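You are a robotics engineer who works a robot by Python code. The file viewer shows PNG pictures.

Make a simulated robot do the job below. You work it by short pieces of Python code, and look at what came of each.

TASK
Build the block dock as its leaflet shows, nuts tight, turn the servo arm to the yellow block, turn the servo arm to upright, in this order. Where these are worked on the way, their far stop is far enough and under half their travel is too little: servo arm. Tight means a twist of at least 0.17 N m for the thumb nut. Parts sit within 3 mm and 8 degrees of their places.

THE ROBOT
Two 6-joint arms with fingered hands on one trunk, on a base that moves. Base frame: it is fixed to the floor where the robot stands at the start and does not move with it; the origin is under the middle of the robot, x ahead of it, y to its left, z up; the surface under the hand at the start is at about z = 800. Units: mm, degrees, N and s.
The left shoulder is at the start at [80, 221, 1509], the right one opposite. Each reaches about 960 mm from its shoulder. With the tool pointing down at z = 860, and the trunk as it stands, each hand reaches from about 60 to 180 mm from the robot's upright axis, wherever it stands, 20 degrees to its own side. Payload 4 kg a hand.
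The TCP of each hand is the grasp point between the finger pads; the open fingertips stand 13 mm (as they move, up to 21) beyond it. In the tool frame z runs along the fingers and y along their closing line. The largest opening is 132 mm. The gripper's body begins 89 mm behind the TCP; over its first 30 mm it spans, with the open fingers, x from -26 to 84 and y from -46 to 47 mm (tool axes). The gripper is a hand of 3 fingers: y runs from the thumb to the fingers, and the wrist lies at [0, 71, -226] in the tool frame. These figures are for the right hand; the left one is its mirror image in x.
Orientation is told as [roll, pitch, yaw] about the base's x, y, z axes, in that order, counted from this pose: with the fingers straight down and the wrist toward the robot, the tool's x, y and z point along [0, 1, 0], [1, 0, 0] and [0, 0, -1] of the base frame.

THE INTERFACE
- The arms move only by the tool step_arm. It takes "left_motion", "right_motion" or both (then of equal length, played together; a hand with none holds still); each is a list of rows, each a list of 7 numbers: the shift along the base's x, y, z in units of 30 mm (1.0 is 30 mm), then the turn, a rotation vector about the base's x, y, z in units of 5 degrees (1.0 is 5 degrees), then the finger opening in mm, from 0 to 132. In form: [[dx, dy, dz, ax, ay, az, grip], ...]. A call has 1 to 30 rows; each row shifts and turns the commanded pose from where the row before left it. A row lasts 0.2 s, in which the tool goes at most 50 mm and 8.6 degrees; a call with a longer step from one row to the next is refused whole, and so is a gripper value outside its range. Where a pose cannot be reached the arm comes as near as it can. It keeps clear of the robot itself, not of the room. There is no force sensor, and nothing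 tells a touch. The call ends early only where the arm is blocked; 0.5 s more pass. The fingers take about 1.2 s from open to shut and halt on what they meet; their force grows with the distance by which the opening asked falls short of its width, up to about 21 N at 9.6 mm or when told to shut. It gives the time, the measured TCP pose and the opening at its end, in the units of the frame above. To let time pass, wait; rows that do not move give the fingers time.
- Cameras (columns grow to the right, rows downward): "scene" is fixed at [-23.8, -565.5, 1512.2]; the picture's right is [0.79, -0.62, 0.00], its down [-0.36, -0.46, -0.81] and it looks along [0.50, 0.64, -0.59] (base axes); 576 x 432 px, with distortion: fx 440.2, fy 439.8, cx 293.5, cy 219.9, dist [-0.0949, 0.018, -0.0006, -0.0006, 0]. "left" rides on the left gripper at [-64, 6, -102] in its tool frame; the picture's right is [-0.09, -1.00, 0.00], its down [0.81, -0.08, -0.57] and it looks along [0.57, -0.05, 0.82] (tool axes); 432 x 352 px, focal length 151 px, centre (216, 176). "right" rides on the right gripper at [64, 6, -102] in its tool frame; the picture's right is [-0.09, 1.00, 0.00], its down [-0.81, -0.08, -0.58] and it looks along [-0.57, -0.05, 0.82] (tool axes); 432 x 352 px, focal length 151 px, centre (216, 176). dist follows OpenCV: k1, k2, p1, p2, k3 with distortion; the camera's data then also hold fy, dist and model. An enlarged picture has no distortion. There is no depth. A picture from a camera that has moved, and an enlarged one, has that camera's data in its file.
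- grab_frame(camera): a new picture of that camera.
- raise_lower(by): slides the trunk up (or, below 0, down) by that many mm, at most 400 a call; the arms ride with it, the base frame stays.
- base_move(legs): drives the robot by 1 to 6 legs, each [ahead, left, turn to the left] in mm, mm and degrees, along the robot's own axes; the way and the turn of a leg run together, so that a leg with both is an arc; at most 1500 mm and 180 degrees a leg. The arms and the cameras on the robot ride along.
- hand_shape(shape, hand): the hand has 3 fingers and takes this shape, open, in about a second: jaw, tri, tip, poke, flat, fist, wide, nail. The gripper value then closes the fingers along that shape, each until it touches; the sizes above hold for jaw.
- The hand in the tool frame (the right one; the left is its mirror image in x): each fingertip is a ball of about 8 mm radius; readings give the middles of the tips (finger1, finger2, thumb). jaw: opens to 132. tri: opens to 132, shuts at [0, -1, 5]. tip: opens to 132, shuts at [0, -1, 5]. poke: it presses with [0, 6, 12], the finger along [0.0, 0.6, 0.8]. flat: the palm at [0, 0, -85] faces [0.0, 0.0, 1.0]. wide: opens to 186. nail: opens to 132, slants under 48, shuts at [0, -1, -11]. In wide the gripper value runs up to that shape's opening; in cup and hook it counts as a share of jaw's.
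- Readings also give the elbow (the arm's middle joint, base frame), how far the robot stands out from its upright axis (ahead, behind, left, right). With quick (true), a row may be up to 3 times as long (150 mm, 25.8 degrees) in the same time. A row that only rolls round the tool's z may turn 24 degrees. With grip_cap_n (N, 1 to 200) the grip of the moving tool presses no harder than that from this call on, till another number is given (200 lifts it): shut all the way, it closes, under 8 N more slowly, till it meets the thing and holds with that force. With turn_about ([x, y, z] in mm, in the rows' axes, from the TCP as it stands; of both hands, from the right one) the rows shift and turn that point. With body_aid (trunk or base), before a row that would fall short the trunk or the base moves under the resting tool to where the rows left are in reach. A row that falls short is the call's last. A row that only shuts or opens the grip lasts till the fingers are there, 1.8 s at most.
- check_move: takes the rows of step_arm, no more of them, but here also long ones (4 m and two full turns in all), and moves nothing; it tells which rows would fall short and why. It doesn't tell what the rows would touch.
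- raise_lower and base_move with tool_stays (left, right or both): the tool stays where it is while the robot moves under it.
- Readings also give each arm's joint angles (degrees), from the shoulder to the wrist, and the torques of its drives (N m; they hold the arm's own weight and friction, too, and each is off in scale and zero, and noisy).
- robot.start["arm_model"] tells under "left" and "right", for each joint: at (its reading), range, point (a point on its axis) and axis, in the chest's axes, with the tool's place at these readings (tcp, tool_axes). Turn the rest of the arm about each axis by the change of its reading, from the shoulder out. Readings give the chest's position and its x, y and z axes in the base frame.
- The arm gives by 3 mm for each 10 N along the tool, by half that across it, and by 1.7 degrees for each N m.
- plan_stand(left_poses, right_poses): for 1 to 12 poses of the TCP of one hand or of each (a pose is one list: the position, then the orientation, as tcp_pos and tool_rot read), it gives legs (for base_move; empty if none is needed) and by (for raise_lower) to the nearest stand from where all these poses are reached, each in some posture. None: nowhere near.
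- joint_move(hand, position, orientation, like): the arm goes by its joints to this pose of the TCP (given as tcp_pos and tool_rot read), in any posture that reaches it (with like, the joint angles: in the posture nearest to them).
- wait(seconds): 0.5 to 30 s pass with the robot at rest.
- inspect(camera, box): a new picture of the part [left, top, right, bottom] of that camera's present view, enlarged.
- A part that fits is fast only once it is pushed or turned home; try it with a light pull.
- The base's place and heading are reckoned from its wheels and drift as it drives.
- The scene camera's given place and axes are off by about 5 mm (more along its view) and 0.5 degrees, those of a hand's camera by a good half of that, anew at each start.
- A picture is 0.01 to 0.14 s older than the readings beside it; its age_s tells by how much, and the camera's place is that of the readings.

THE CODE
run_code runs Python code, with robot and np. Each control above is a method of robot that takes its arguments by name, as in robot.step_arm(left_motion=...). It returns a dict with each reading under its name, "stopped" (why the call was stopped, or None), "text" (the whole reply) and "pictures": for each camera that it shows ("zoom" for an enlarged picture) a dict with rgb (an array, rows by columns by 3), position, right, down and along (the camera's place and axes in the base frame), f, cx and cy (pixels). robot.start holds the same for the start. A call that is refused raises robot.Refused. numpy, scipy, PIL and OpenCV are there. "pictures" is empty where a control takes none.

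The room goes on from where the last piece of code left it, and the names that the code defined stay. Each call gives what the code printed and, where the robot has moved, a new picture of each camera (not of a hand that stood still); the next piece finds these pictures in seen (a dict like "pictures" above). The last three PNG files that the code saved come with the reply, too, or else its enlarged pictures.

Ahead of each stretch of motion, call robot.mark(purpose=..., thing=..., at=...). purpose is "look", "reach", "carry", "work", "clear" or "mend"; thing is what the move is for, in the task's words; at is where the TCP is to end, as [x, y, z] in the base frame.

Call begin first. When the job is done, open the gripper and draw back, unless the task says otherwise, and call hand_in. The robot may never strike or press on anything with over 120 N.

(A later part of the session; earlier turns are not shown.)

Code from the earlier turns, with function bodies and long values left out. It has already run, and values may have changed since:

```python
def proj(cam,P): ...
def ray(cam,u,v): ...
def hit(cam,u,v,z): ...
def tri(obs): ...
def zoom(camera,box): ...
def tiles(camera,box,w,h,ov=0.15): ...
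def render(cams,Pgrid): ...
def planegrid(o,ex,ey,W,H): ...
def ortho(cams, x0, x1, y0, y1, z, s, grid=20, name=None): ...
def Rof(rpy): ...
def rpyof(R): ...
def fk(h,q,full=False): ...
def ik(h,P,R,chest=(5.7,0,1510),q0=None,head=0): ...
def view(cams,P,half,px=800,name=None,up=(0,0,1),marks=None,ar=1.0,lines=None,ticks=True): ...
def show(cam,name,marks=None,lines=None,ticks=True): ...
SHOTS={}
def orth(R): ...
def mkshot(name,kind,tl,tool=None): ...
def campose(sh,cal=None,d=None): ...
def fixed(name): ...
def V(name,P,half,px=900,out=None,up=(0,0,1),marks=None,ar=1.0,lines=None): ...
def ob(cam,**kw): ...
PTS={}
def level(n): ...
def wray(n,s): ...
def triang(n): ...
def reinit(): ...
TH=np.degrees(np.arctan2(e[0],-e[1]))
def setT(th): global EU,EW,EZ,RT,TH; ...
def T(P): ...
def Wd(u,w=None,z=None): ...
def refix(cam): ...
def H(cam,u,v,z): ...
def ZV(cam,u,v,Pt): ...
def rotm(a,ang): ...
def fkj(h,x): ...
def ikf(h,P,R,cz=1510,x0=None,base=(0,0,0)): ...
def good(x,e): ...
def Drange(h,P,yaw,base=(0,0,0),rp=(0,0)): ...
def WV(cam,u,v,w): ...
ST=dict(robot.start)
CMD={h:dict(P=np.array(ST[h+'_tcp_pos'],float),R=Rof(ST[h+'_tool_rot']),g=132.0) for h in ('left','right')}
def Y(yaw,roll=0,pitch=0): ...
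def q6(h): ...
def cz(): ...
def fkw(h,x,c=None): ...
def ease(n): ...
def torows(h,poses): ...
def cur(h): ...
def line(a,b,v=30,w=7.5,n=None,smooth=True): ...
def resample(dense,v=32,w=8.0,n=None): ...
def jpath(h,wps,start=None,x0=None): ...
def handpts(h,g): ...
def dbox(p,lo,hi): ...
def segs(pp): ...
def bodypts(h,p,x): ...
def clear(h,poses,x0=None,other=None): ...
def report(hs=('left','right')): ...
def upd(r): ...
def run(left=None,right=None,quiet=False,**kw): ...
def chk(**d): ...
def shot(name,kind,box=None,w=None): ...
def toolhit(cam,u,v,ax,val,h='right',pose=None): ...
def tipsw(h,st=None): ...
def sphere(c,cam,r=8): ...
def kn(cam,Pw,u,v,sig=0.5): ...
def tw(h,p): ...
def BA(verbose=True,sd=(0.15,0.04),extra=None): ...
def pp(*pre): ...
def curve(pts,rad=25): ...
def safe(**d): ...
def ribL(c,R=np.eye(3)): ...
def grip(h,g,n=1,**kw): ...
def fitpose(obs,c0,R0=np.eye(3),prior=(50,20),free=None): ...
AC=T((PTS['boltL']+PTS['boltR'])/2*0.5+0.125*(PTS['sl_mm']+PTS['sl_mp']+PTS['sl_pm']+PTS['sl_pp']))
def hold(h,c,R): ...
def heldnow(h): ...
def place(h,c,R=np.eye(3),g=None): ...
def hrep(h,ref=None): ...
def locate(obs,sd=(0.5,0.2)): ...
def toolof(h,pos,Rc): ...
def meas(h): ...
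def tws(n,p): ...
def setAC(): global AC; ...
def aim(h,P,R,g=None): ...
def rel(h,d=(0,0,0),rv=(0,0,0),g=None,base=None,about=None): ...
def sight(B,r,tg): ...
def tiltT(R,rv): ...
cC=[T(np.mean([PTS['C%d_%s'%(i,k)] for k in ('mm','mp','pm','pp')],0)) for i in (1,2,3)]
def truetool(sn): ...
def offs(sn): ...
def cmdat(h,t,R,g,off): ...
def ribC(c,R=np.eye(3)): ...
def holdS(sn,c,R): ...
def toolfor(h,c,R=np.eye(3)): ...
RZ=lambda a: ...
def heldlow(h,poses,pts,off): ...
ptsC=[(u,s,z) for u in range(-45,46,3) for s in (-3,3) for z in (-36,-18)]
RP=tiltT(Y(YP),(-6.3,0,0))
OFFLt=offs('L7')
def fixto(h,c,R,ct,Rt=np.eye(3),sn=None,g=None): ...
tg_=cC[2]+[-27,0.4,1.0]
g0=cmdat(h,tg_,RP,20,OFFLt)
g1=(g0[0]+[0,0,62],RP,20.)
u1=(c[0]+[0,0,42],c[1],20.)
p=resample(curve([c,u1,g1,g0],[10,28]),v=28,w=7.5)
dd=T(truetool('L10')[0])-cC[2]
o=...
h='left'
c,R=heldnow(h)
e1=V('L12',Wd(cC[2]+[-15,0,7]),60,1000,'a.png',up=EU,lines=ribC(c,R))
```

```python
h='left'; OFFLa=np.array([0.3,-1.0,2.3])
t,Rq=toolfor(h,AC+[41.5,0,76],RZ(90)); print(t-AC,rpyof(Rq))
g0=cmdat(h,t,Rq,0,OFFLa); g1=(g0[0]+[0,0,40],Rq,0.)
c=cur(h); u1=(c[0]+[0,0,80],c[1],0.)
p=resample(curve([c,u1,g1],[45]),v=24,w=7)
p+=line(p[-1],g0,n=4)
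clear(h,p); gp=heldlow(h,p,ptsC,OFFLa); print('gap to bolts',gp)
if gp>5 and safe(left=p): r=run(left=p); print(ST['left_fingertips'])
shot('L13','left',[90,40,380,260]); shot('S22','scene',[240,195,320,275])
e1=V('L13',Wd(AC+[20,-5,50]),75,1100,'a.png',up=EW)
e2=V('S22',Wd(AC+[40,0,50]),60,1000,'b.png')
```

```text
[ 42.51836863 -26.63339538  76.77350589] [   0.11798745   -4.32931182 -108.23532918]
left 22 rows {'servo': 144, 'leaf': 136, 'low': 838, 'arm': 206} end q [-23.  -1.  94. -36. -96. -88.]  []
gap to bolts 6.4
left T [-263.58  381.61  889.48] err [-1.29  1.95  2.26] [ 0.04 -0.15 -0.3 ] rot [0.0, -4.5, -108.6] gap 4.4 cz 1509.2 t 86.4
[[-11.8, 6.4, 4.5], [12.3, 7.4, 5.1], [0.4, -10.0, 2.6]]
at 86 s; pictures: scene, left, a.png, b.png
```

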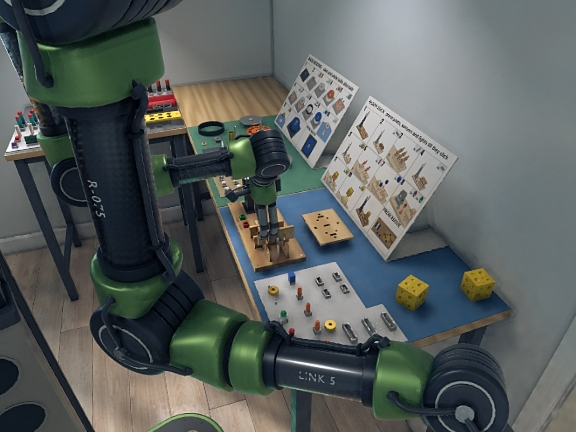

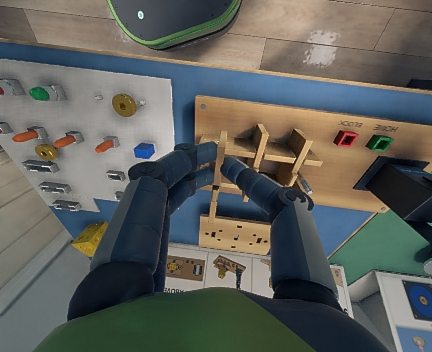

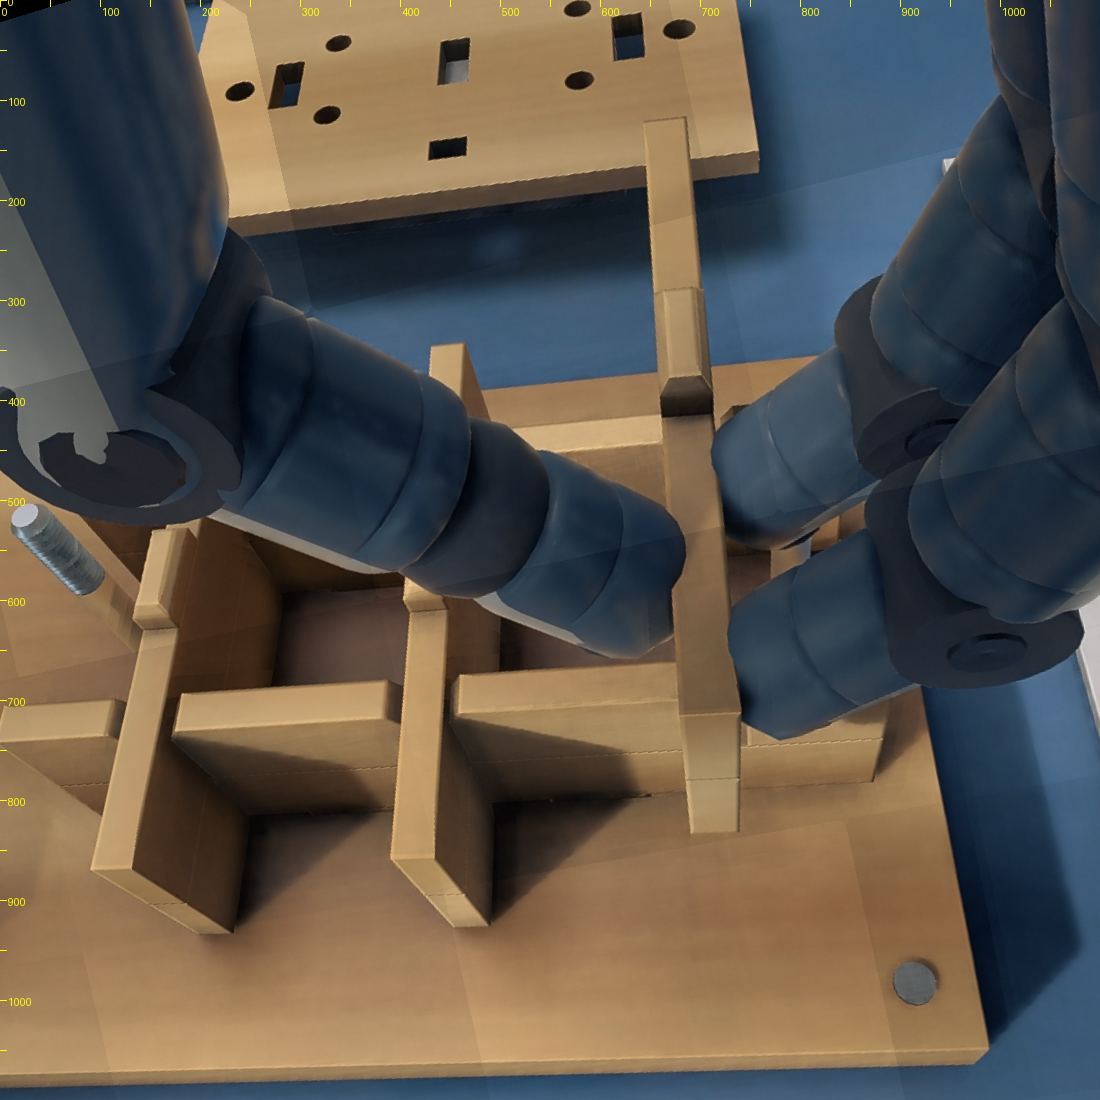

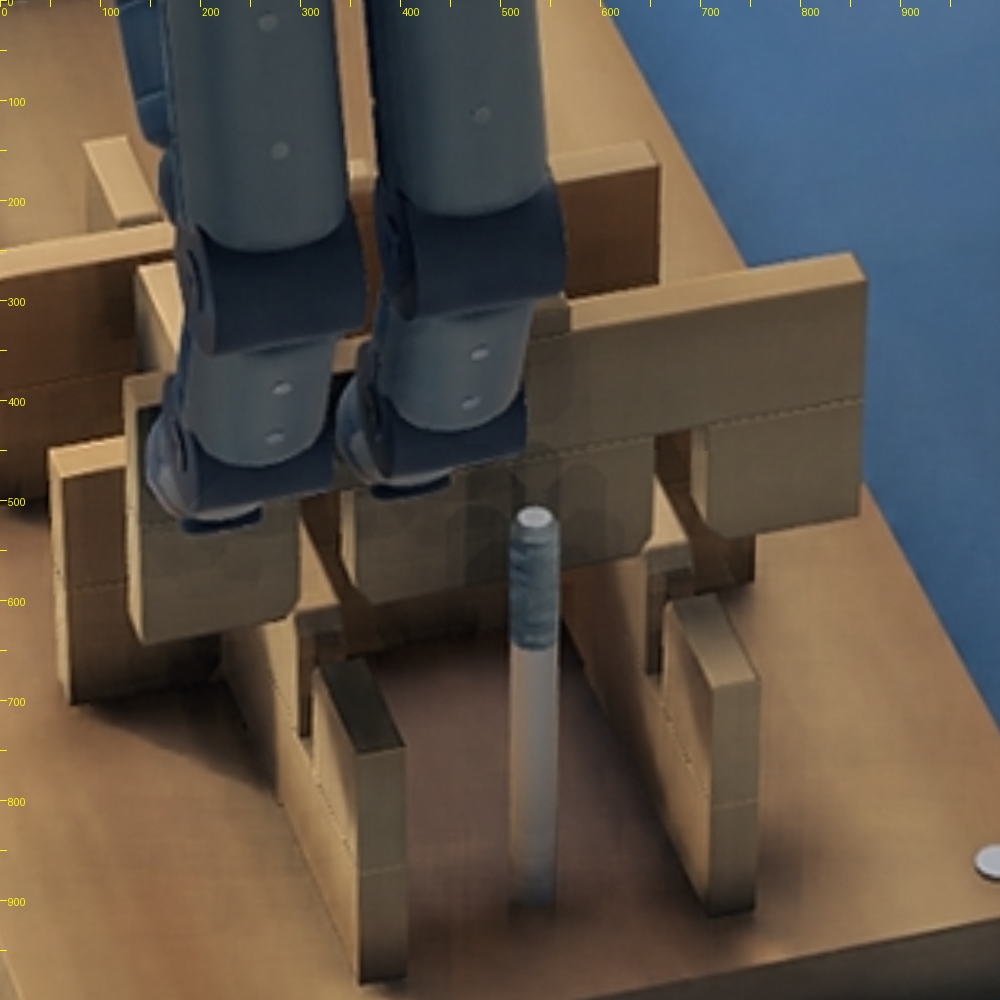

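```python
locate([(e1,24,516,'boltL'),(e1,914,982,'rv_pm'),(e1,989,1047,'P_pm'),(e1,759,151,'D_pm'),(e1,447,148,'D_sm'),(e1,327,115,'D_h2'),(e1,579,80,'D_h4'),(e1,240,91,'D_bL'),(e1,679,29,'D_bR'),(e1,413,859,AC+[0,-45,36]),(e1,111,869,AC+[-42,-45,36])],sd=(1.2,0.2))
o=[(e1,679,715,(-45,2.9,0)),(e1,740,713,(-45,-2.9,0)),(e1,691,832,(-45,3,-36)),(e1,738,831,(-45,-3,-36)),(e1,644,121,(45,2.9,0)),(e1,686,117,(45,-2.9,0)),
   (e2,852,253,(45,2.9,0)),(e2,868,280,(45,-2.9,0)),(e2,860,514,(45,-3,-36)),(e2,123,377,(-45,2.9,0)),(e2,142,644,(-45,-3,-36))]
c,R=fitpose(o,AC+[42,0,76],RZ(90)); print(c-AC)
holdS('L13',c,R); offs('L13')
h='left'
a=fixto(h,c,R,AC+[42,0,73],RZ(90)); b=fixto(h,c,R,AC+[42,0,51.5],RZ(90))
if np.linalg.norm((c-AC-[42,0,76]))<4:
    r=run(left=line(cur(h),a,n=2)+line(a,b,n=6)); print(ST['left_fingertips'],ST['left_joint torques'])
    shot('S23','scene',[240,195,320,275]); shot('L14','left',[110,40,350,260])
    e1=V('L14',Wd(AC+[30,-5,40]),60,1000,'a.png',up=EW)
    e2=V('S23',Wd(AC+[40,0,35]),55,1000,'b.png',lines=ribC(AC+[42,0,51.5],RZ(90)))
```

```text
located L13 [-0.4  -2.75 -1.38 -0.03  0.1   0.09] res [0.18, 0.09, 0.22, 0.17, 0.05, 0.09, 0.1, 0.08, 0.0, 0.37, 0.31]
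centre [-263.98  405.09  888.84] rot [-0.08  1.16 -0.33] sd [0.07 0.09 0.13 0.12 0.23 0.09] res [0.05, 0.09, 0.27, 0.16, 0.03, 0.11, 0.31, 0.14, 0.18, 0.17, 0.1]
[40.522394   -0.21269092 76.08513063]
in hand [26.43 -0.75  0.28]
L13 true TCP [-263.06  378.66  889.09] off [-0.77 -1.01  1.86] rot off [ 0.06 -0.02 -0.32]
left T [-259.79  380.39  865.75] err [0.87 0.5  3.13] [-0.02 -0.21 -0.16] rot [0.1, -5.8, -108.1] gap 4.4 cz 1509.2 t 88.5
[[-11.8, 6.4, 4.5], [12.3, 7.4, 5.1], [0.4, -10.0, 2.6]] [-0.83, 10.52, 0.39, 7.49, -0.5, 0.1, -0.34]
at 89 s; pictures: scene, left, a.png, b.png
```

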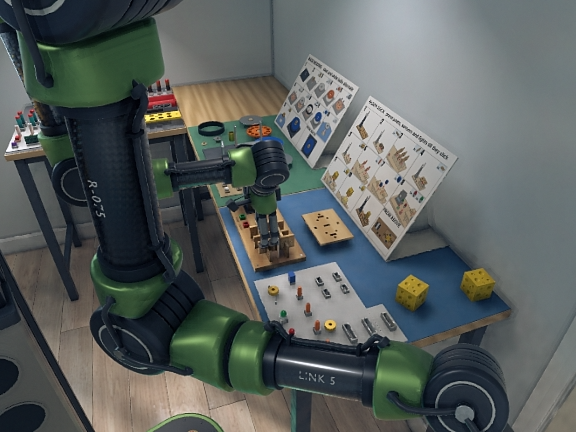

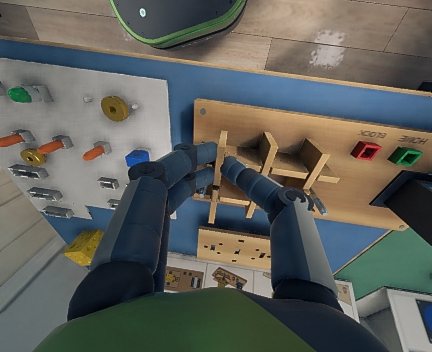

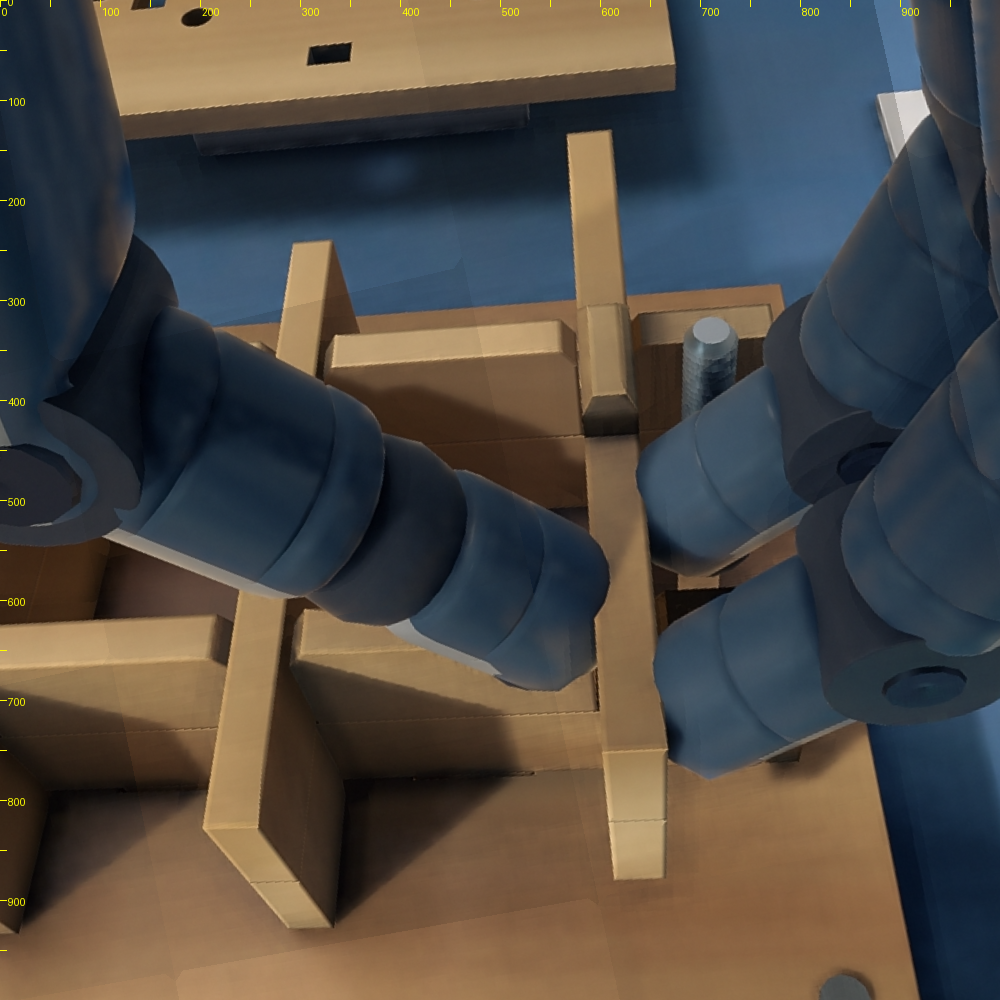

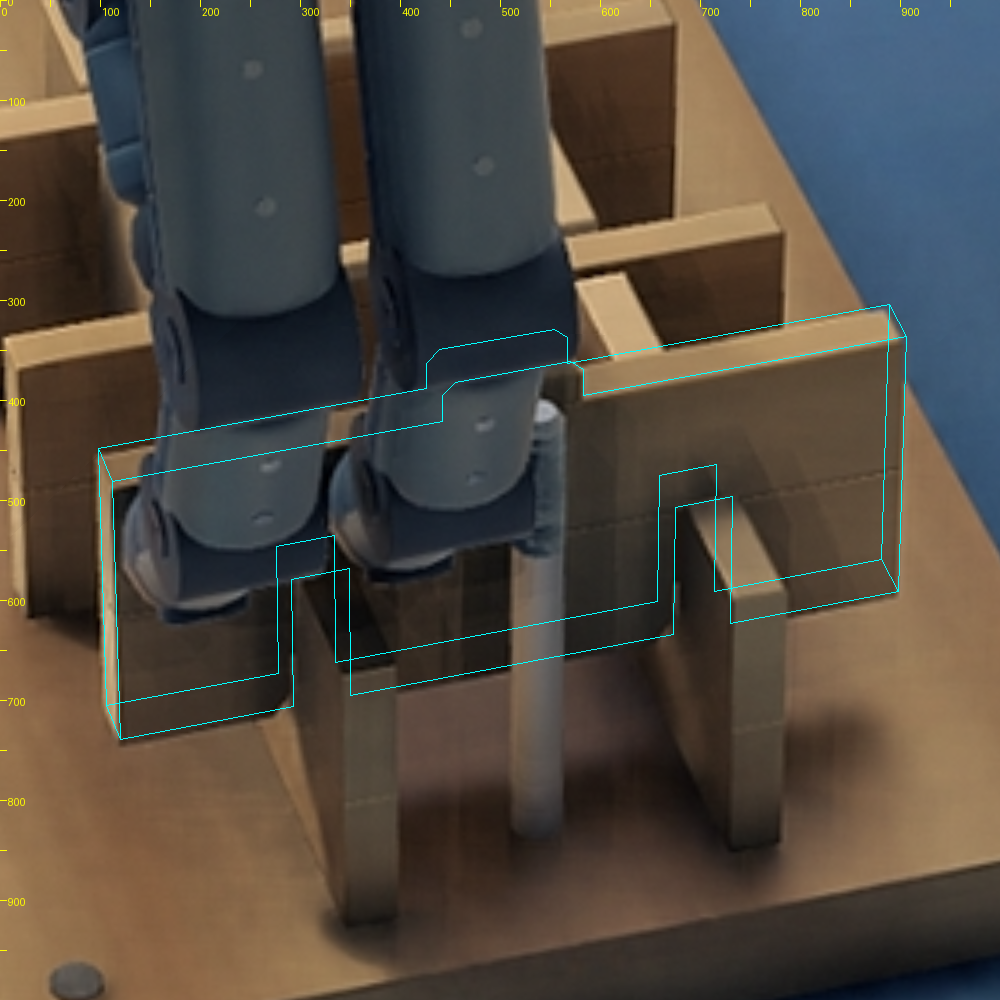

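```python
h='left'
robot.mark(purpose='clear',thing='cross rib',at=Wd(AC+[42,-27,95]).round(1).tolist())
r=grip(h,20)
shot('S24','scene',[240,195,320,275])
e2=V('S24',Wd(AC+[20,0,30]),65,1000,'b.png',lines=ribC(AC+[42,0,36],RZ(90)))
```

```text
left T [-260.44  380.26  867.5 ] err [0.22 0.37 4.87] [ 0.12  0.05 -0.17] rot [0.2, -5.6, -108.1] gap 24.2 cz 1507.9 t 89.8
at 91 s; pictures: scene, left, b.png
```

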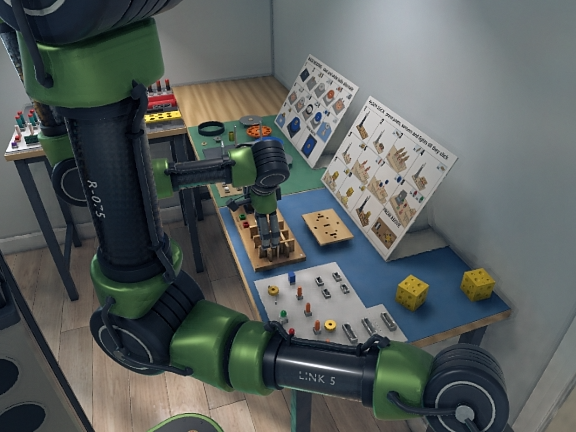

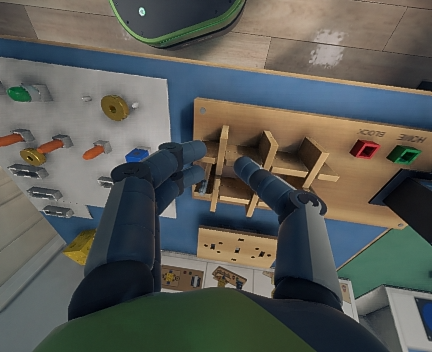

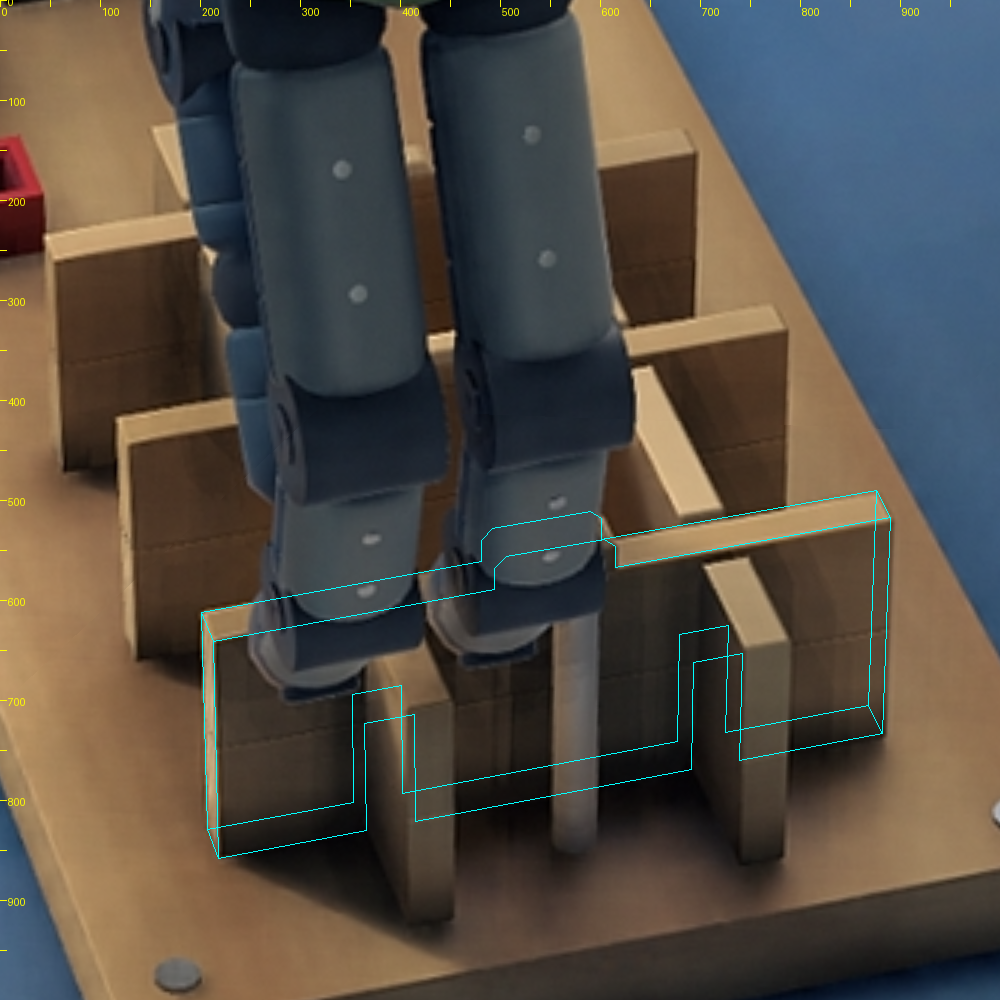

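```python
h='left'; YQ=TH-90
cD=T(np.mean([PTS[k] for k in ('D_mm','D_mp','D_pm','D_pp','D_c','D_bL','D_bR')],0)); print(cD); pp('D_m','D_p','D_b')
c=cur(h); u1=(c[0]+[0,0,42],c[1],24.); g1=cmdat(h,cD+[0,0,72],Y(YQ),132,OFFLa)
p=resample(curve([c,u1,g1],[10]),v=26,w=7)
clear(h,p)
robot.mark(purpose='reach',thing='deck',at=Wd(cD+[0,0,0]).round(1).tolist())
if safe(left=p):
    r=run(left=p)
    r=upd(robot.hand_shape(shape='wide',hand='left')); print(ST['left_finger_gap'],ST['left_fingertips']); CMD[h]['g']=186.
    def trunk(by,**kw):
        r=upd(robot.raise_lower(by=by,**kw))
        for hh in ('left','right'):
            if kw.get('tool_stays') not in (hh,'both'): CMD[hh]['P']=CMD[hh]['P']+[0,0,by]
        report(); return r
    r=trunk(-45)
shot('L15','left',[60,20,380,260])
e1=V('L15',Wd(cD),95,1200,'a.png',up=EW,ar=0.8)
```

```text
[-312.69984225  560.39738221  828.67589028]
D_bL [-366.76  560.36  828.71] [0.5 0.5 0.6]
D_bR [-258.66  560.38  828.67] [0.4 0.4 0.6]
D_mm [-380.51  514.54  828.66] [0.5 0.5 0.6]
D_mp [-380.64  606.29  828.66] [0.5 0.5 0.6]
D_pm [-244.69  514.43  828.69] [0.4 0.4 0.6]
D_pp [-244.83  606.34  828.7 ] [0.4 0.4 0.6]
left 11 rows {'servo': 113, 'leaf': 96, 'low': 857, 'arm': 280} end q [-18.  30.  52. -40. -84. -86.]  []
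left T [-314.18  560.67  900.66] err [-1.18 -0.72  2.28] [-0.28  0.07 -0.17] rot [-0.3, 0.0, -109.2] gap 131.2 cz 1508.5 t 95.1
185.8 [[-12.3, 100.6, -12.3], [11.4, 101.9, -12.4], [0.7, -103.4, -13.9]]
left T [-314.3   559.35  854.09] err [-1.3  -2.05  0.72] [-0.25  0.1  -0.07] rot [-0.2, 0.0, -109.2] gap 185.8 cz 1465.2 t 97.3
right T [470.9  447.05 902.45] err [ 0.02 -5.06  2.63] [-0.16 -1.01 -0.76] rot [-18.6, 3.3, 61.9] gap 17.8 cz 1465.2 t 97.3
at 97 s; pictures: scene, right, left, a.png
```

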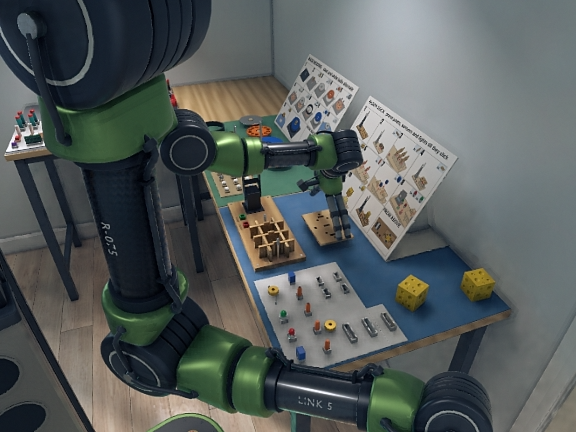

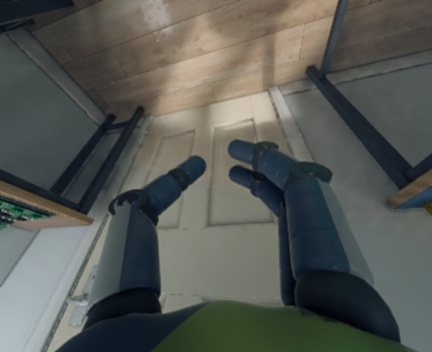

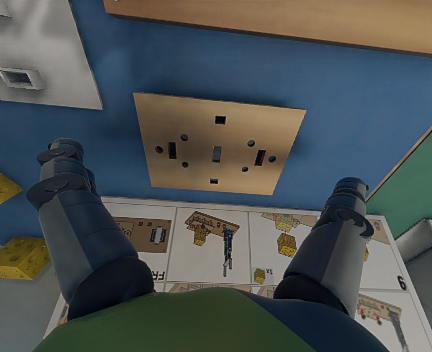

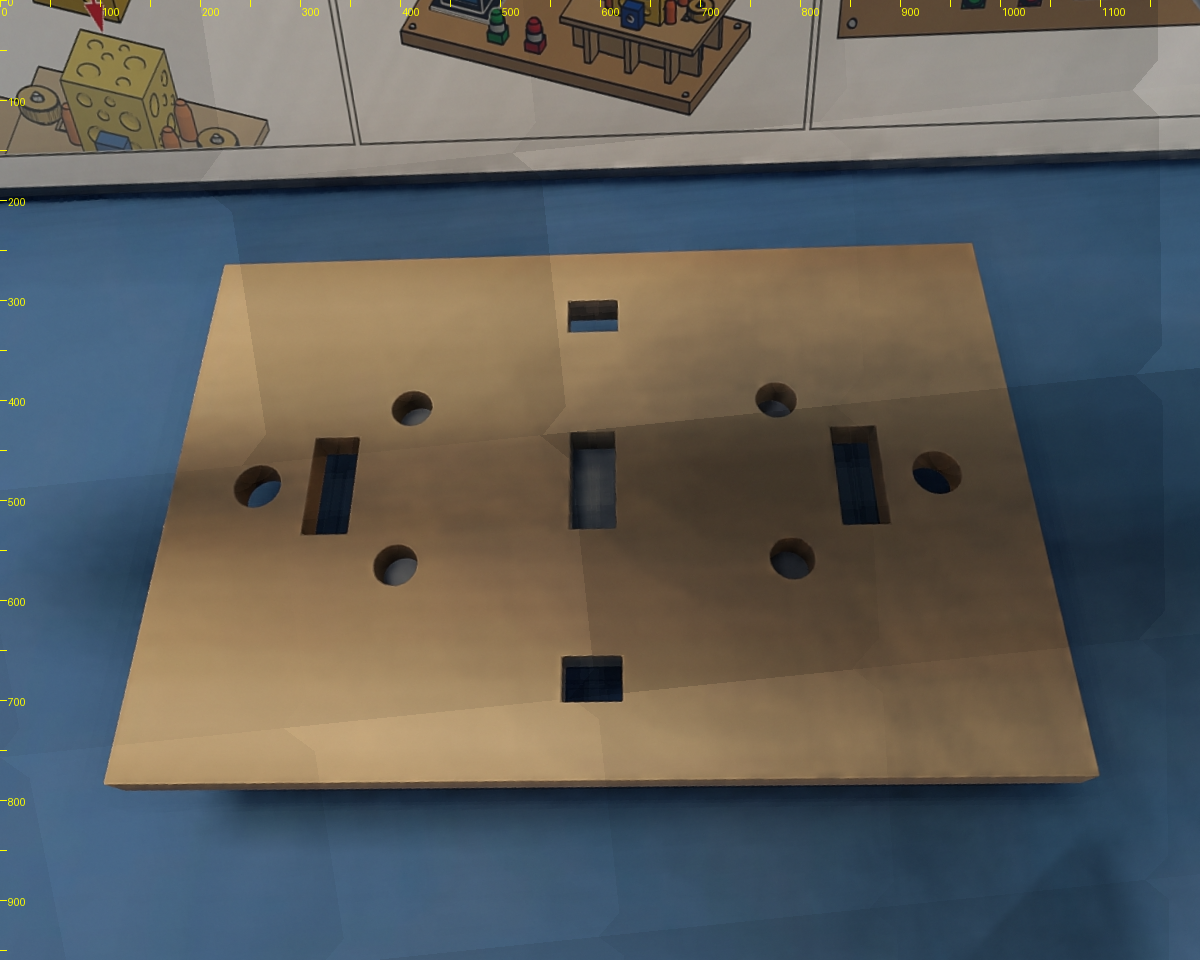

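```python
locate([(e1,104,784,'D_mm'),(e1,1099,775,'D_pm'),(e1,225,265,'D_mp'),(e1,972,243,'D_pp'),(e1,257,486,'D_bL'),(e1,937,472,'D_bR'),(e1,412,408,'D_h1'),(e1,395,565,'D_h2'),(e1,776,400,'D_h3'),(e1,792,558,'D_h4')],sd=(1.2,0.2)); OFFLd=offs('L15')
for n,uv in dict(b1=(234,487),b2=(281,485),p1=(374,566),p2=(417,564),s1=(561,702),s2=(623,701),s3=(562,657),t1=(569,529),t2=(617,528),t3=(571,432)).items(): print(n,(H(e1,*uv,cD[2])-cD).round(2))
h='left'
RD=tiltT(Y(YQ),(0.2,-0.4,0.15))
g0=cmdat(h,cD+[0,0,-0.3],RD,146,OFFLd)
r=run(left=line(cur(h),g0,n=5)); print(ST['left_fingertips'])
shot('L16','left',[30,60,400,260]); shot('S25','scene',[295,195,365,260])
e1=V('L16',Wd(cD),105,1200,'a.png',up=EW,ar=0.7)
e2=V('S25',Wd(cD+[60,0,0]),45,900,'b.png')
```

```text
located L15 [-1.06 -0.49 -0.73 -0.14 -0.06  0.1 ] res [0.11, 0.16, 0.12, 0.1, 0.04, 0.12, 0.08, 0.05, 0.09, 0.13]
L15 true TCP [-313.08  558.89  854.57] off [-0.08 -2.51  1.2 ] rot off [-0.11  0.13 -0.19]
b1 [-57.86  -0.11   0.  ]
b2 [-50.22   0.08   0.  ]
p1 [-33.52 -14.15   0.  ]
p2 [-26.9  -13.94   0.  ]
s1 [ -4.42 -35.28   0.  ]
s2 [  4.38 -35.23   0.  ]
s3 [ -4.38 -28.77   0.  ]
t1 [-3.64 -8.55  0.  ]
t2 [ 3.8  -8.52  0.  ]
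t3 [-3.54  8.74  0.  ]
left T [-314.47  561.4   827.97] err [-1.85 -1.51  0.79] [-0.32 -0.19 -0.28] rot [-0.1, -0.5, -109.2] gap 153.5 cz 1465.1 t 98.9
[[-12.1, 79.7, 1.0], [11.9, 78.6, 1.4], [0.2, -81.2, 0.1]]
at 99 s; pictures: scene, left, a.png, b.png
```

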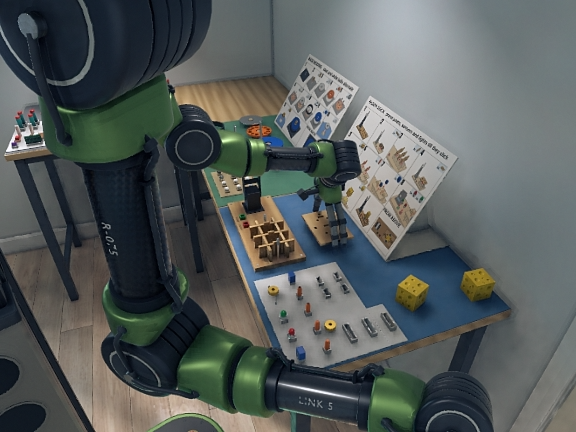

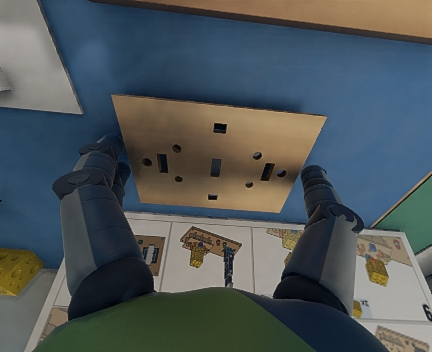

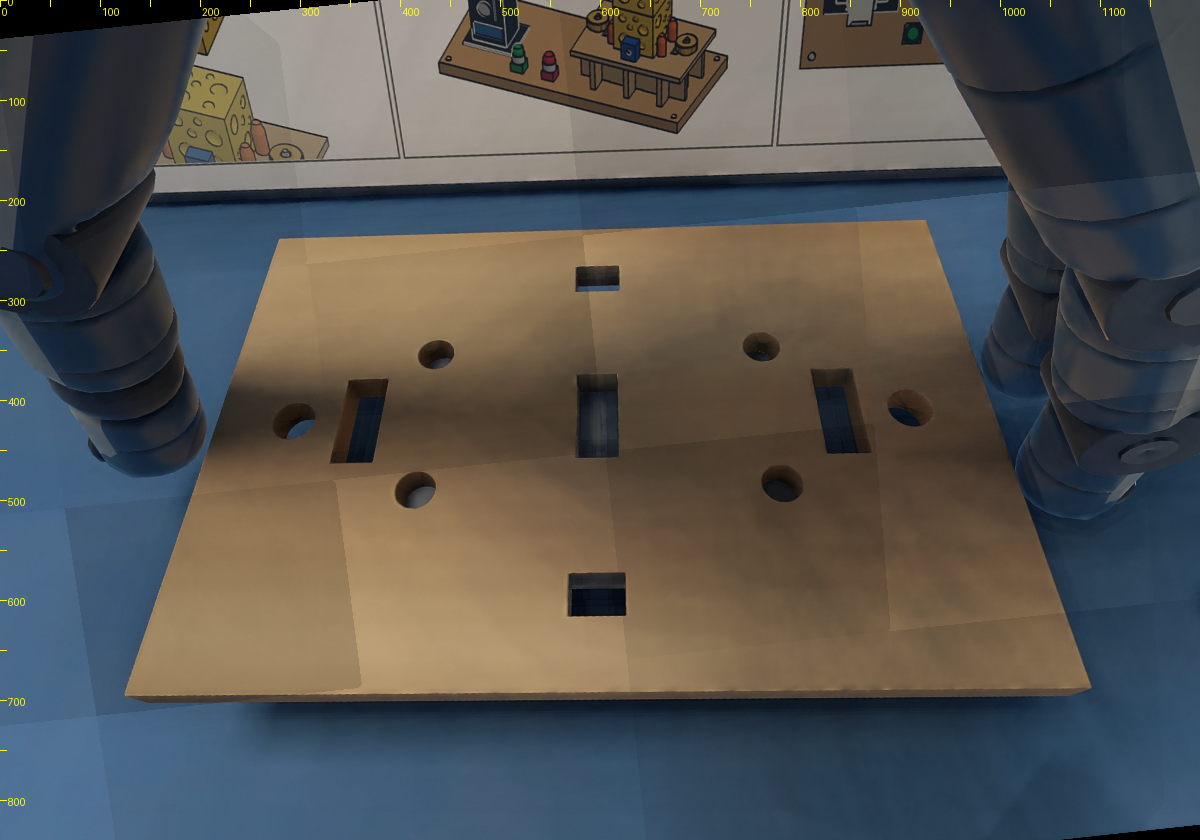

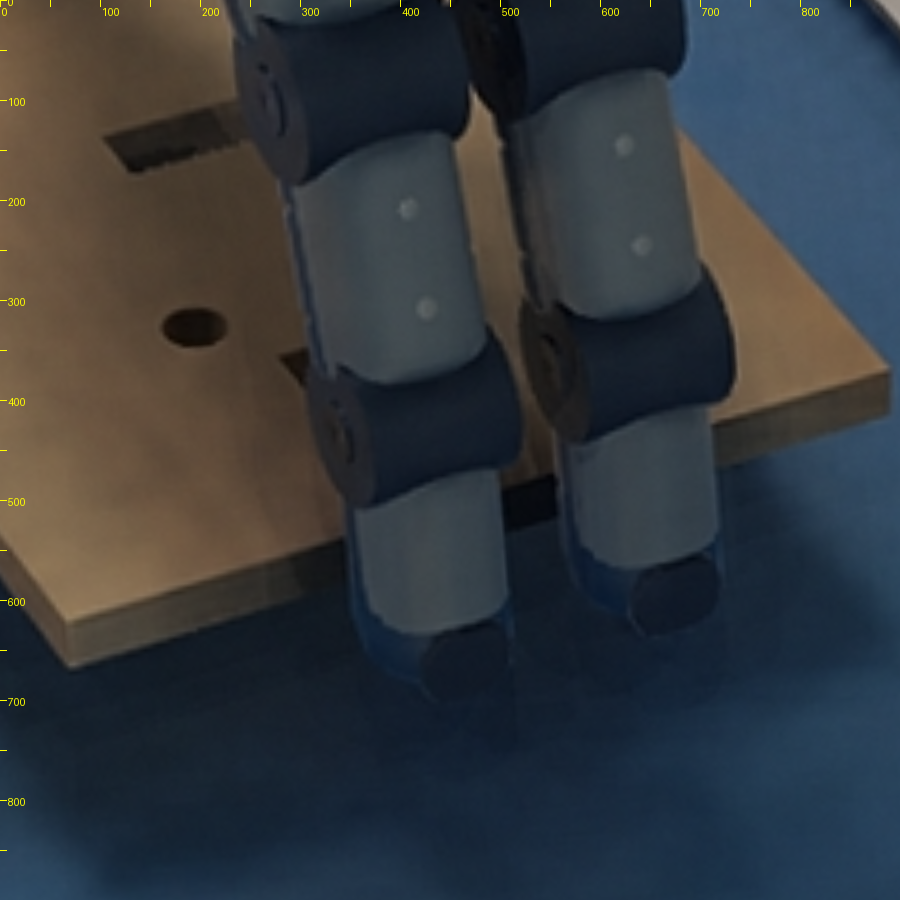

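```python
locate([(e1,125,695,'D_mm'),(e1,1091,687,'D_pm'),(e1,280,239,'D_mp'),(e1,926,220,'D_pp'),(e1,294,421,'D_bL'),(e1,910,408,'D_bR'),(e1,436,354,'D_h1'),(e1,415,490,'D_h2'),(e1,761,347,'D_h3'),(e1,782,483,'D_h4')],sd=(1.2,0.2)); OFFLd=offs('L16')
P,Rt=truetool('L16'); tp=T(np.array(ST['left_fingertips'])@Rt.T+P)-cD; print(tp.round(1))
h='left'; dz=-4.0-(tp[:,2].mean()-1.1); du=-(tp[:2,0].mean()+tp[2,0])/2; dw=-tp[:,1].mean(); print(du,dw,dz)
a=rel(h,(du,dw,dz))
r=run(left=[a,a,(a[0],a[1],0.)]); print(ST['left_fingertips'])
shot('L17','left',[30,60,400,260])
e1=V('L17',Wd(cD),105,1200,'a.png',up=EW,ar=0.7)
```

```text
located L16 [-0.5  -1.27 -0.37 -0.13  0.07  0.09] res [0.09, 0.16, 0.1, 0.18, 0.06, 0.06, 0.11, 0.1, 0.06, 0.15]
L16 true TCP [-314.04  560.41  827.7 ] off [-1.42 -2.49  0.52] rot off [-0.2  -0.07 -0.31]
[[ 78.3 -12.3  -1.3]
 [ 77.3  11.7  -1.7]
 [-82.5   0.4  -1.7]]
2.3598467183013057 0.05436369789011527 -1.2983113911604427
left T [-313.38  561.43  827.24] err [-3.12 -1.53  1.36] [-0.26 -0.06 -0.31] rot [0.0, -0.4, -109.2] gap 133.9 cz 1465.1 t 100.5
[[-12.0, 78.1, 1.4], [12.3, 78.4, 2.0], [-0.3, -70.2, 3.6]]
at 101 s; pictures: scene, left, a.png
```

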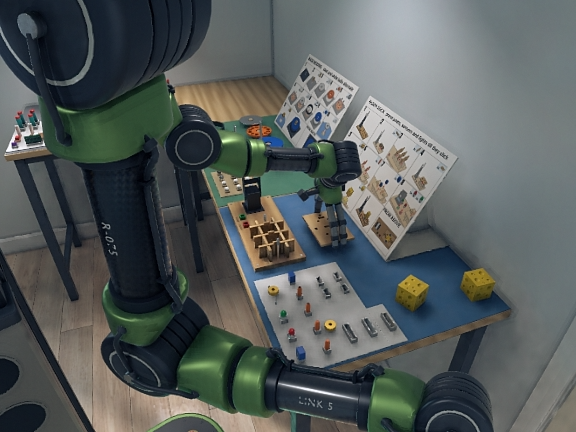

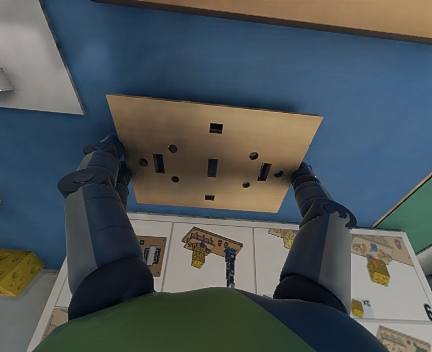

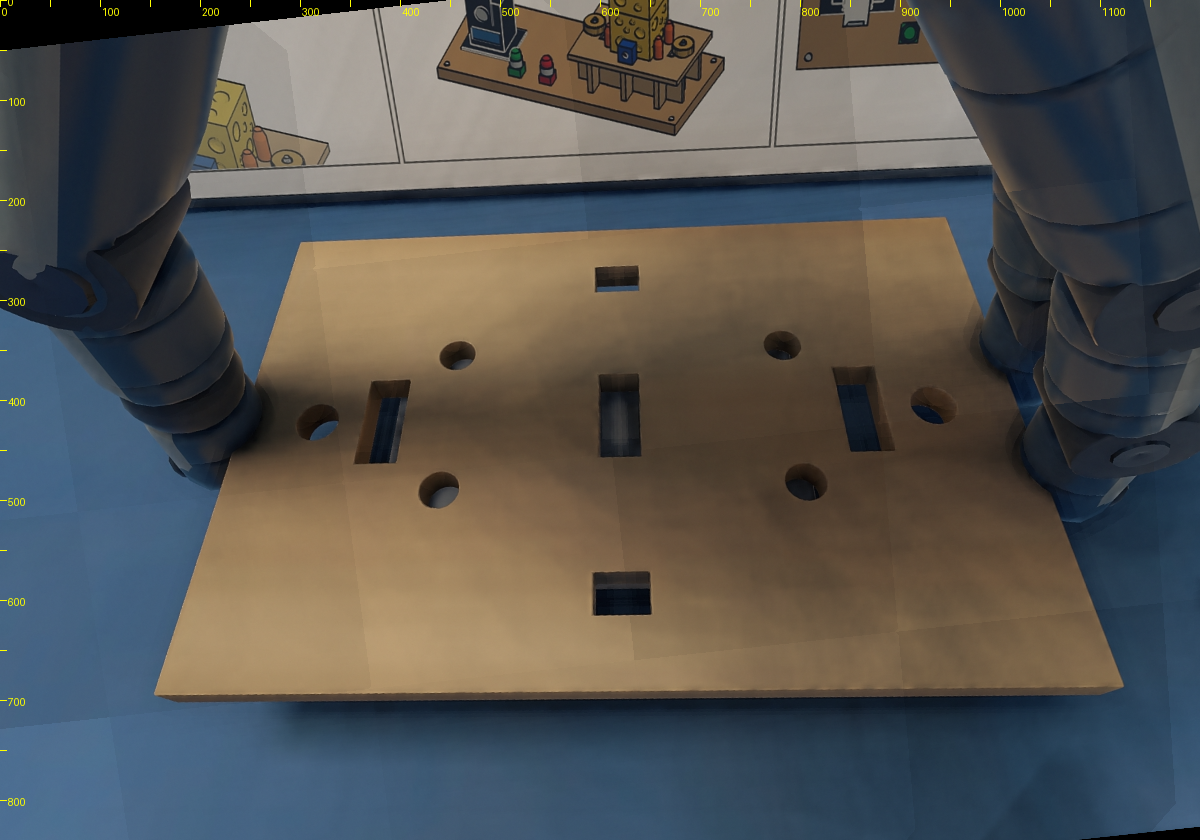

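```python
DM=dict(mm=(-68,-46,0),pm=(68,-46,0),mp=(-68,46,0),pp=(68,46,0),bL=(-54,0,0),bR=(54,0,0),h1=(-30.2,14,0),h2=(-30.2,-14,0),h3=(30.2,14,0),h4=(30.2,-14,0),sm=(0,-32,0),sp=(0,32,0))
def deckobs(cam,**kw): return [(cam,u,v,DM[k]) for k,(u,v) in kw.items()]
def circ(c,r,n=24): t=np.linspace(0,2*np.pi,n+1); return np.array(c)+np.c_[r*np.cos(t),r*np.sin(t),0*t]
def deckL(c,R=np.eye(3)):
    L=[[(-68,-46,z),(68,-46,z),(68,46,z),(-68,46,z),(-68,-46,z)] for z in (0,-6)]+[circ(DM[k],3.8 if k[0]=='b' else 3.3) for k in ('bL','bR','h1','h2','h3','h4')]
    return [Wd(np.array(l)@R.T+c) for l in L]
c,R=fitpose(deckobs(e1,mm=(154,694),pm=(1124,685),mp=(301,242),pp=(945,217),bL=(318,422),bR=(933,405),h1=(457,355),h2=(439,489),h3=(782,345),h4=(806,481)),cD); holdS('L17',c,R)
h='left'
robot.mark(purpose='carry',thing='deck',at=Wd(AC+[0,0,42]).round(1).tolist())
r=run(left=line(cur(h),rel(h,(0,0,10)),n=3)); print(ST['left_fingertips'])
shot('L18','left',[30,60,400,260]); c,R=heldnow(h)
e1=V('L18',Wd(cD+[0,0,10]),105,1200,'a.png',up=EW,ar=0.7,lines=deckL(c,R))
```

```text
centre [-309.34  561.65  828.69] rot [-0.3  -0.23 -0.05] sd [0.07 0.07 0.1  0.14 0.12 0.07] res [0.07, 0.09, 0.01, 0.05, 0.07, 0.05, 0.17, 0.06, 0.06, 0.06]
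in hand [ 0.23  4.05 -1.42]
left T [-311.63  562.21  836.18] err [-1.37 -0.75  0.3 ] [-0.31 -0.14 -0.31] rot [-0.1, -0.5, -109.2] gap 133.3 cz 1465.1 t 101.7
[[-12.3, 78.9, 0.7], [12.3, 78.4, 2.0], [-0.3, -70.2, 3.6]]
at 102 s; pictures: scene, left, a.png
```

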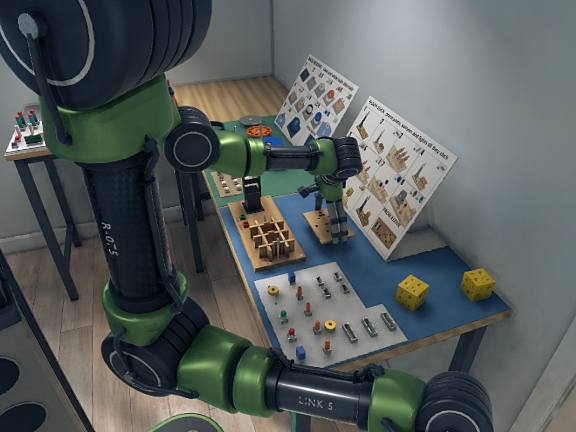

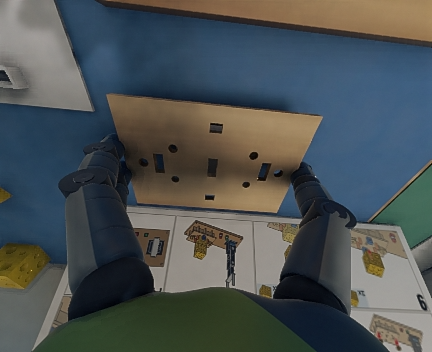

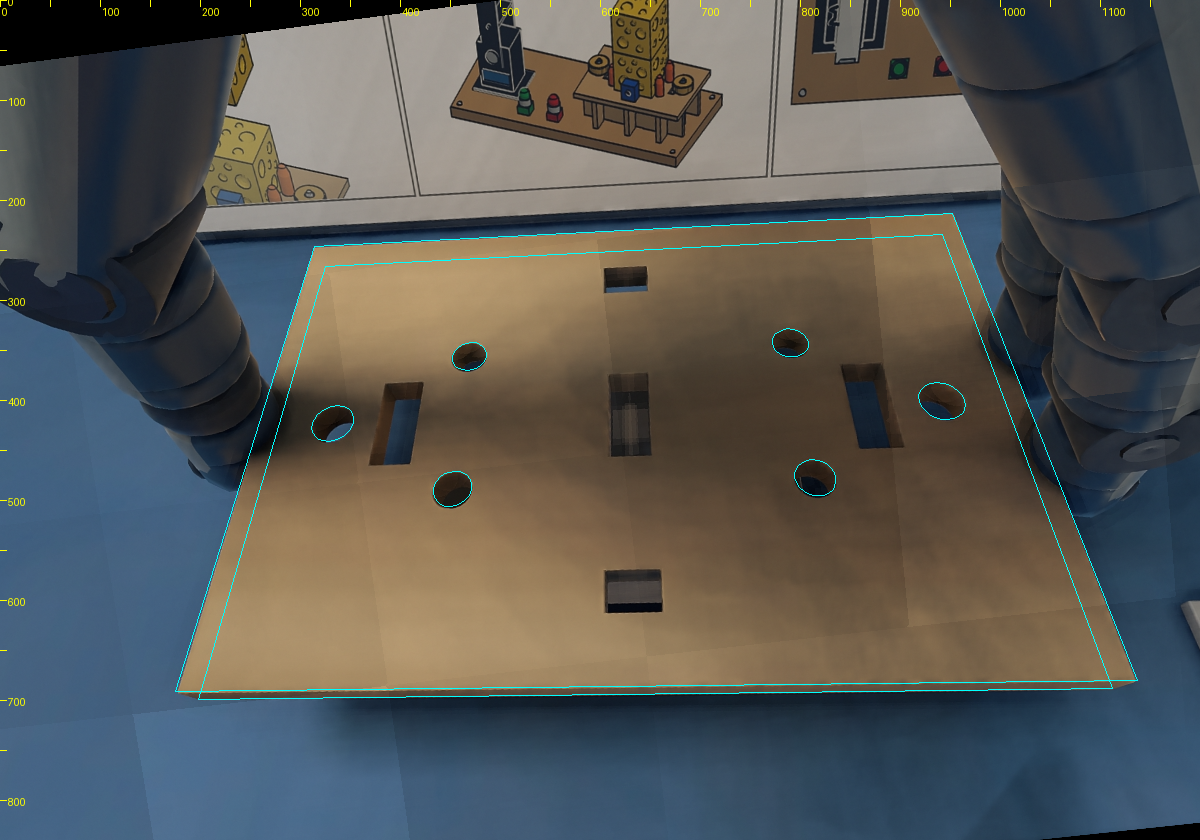

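```python
h='left'; OFFLa=np.array([-0.6,-1.3,1.0])
t,Rq=toolfor(h,AC+[0,0,69]); print(t-AC,rpyof(Rq))
Rq=tiltT(Rq,(0.2,0,0.25))
g0=cmdat(h,t,Rq,0,OFFLa); g1=(g0[0]+[0,0,14],Rq,0.)
c=cur(h); u1=(c[0]+[0,0,g1[0][2]-c[0][2]],c[1],0.)
p=resample(curve([c,u1,g1,g0],[35,8]),v=18,w=7)
clear(h,p); ptsD=[(u,w,-6) for u in (-56,-54,-52,52,54,56) for w in range(-46,47,4)]; gp=heldlow(h,p,ptsD,OFFLa); print('gap to bolts',gp)
if gp>3 and safe(left=p): r=run(left=p); print(ST['left_fingertips'])
shot('L19','left',[20,20,420,260]); shot('S26','scene',[235,195,320,280])
e1=V('L19',Wd(AC+[-15,-25,45]),135,1300,'a.png',up=EW,ar=0.75)
e2=V('S26',Wd(AC+[10,0,50]),75,1000,'b.png')
```

```text
[-4.04633504 -0.21464715 67.5676237 ] [   0.2335961    -0.22881248 -109.08580983]
left 14 rows {'servo': 106, 'leaf': 67, 'low': 828, 'arm': 289} end q [-18.   3.  95. -40. -96. -95.]  []
gap to bolts 5.2
left T [-308.13  405.51  879.16] err [-0.18 -0.87 -0.16] [-0.23 -0.04 -0.33] rot [0.3, -0.2, -109.3] gap 133.1 cz 1465.1 t 104.9
[[-11.8, 78.6, 2.2], [11.4, 77.2, 2.4], [-0.3, -70.2, 3.6]]
at 105 s; pictures: scene, left, a.png, b.png
```

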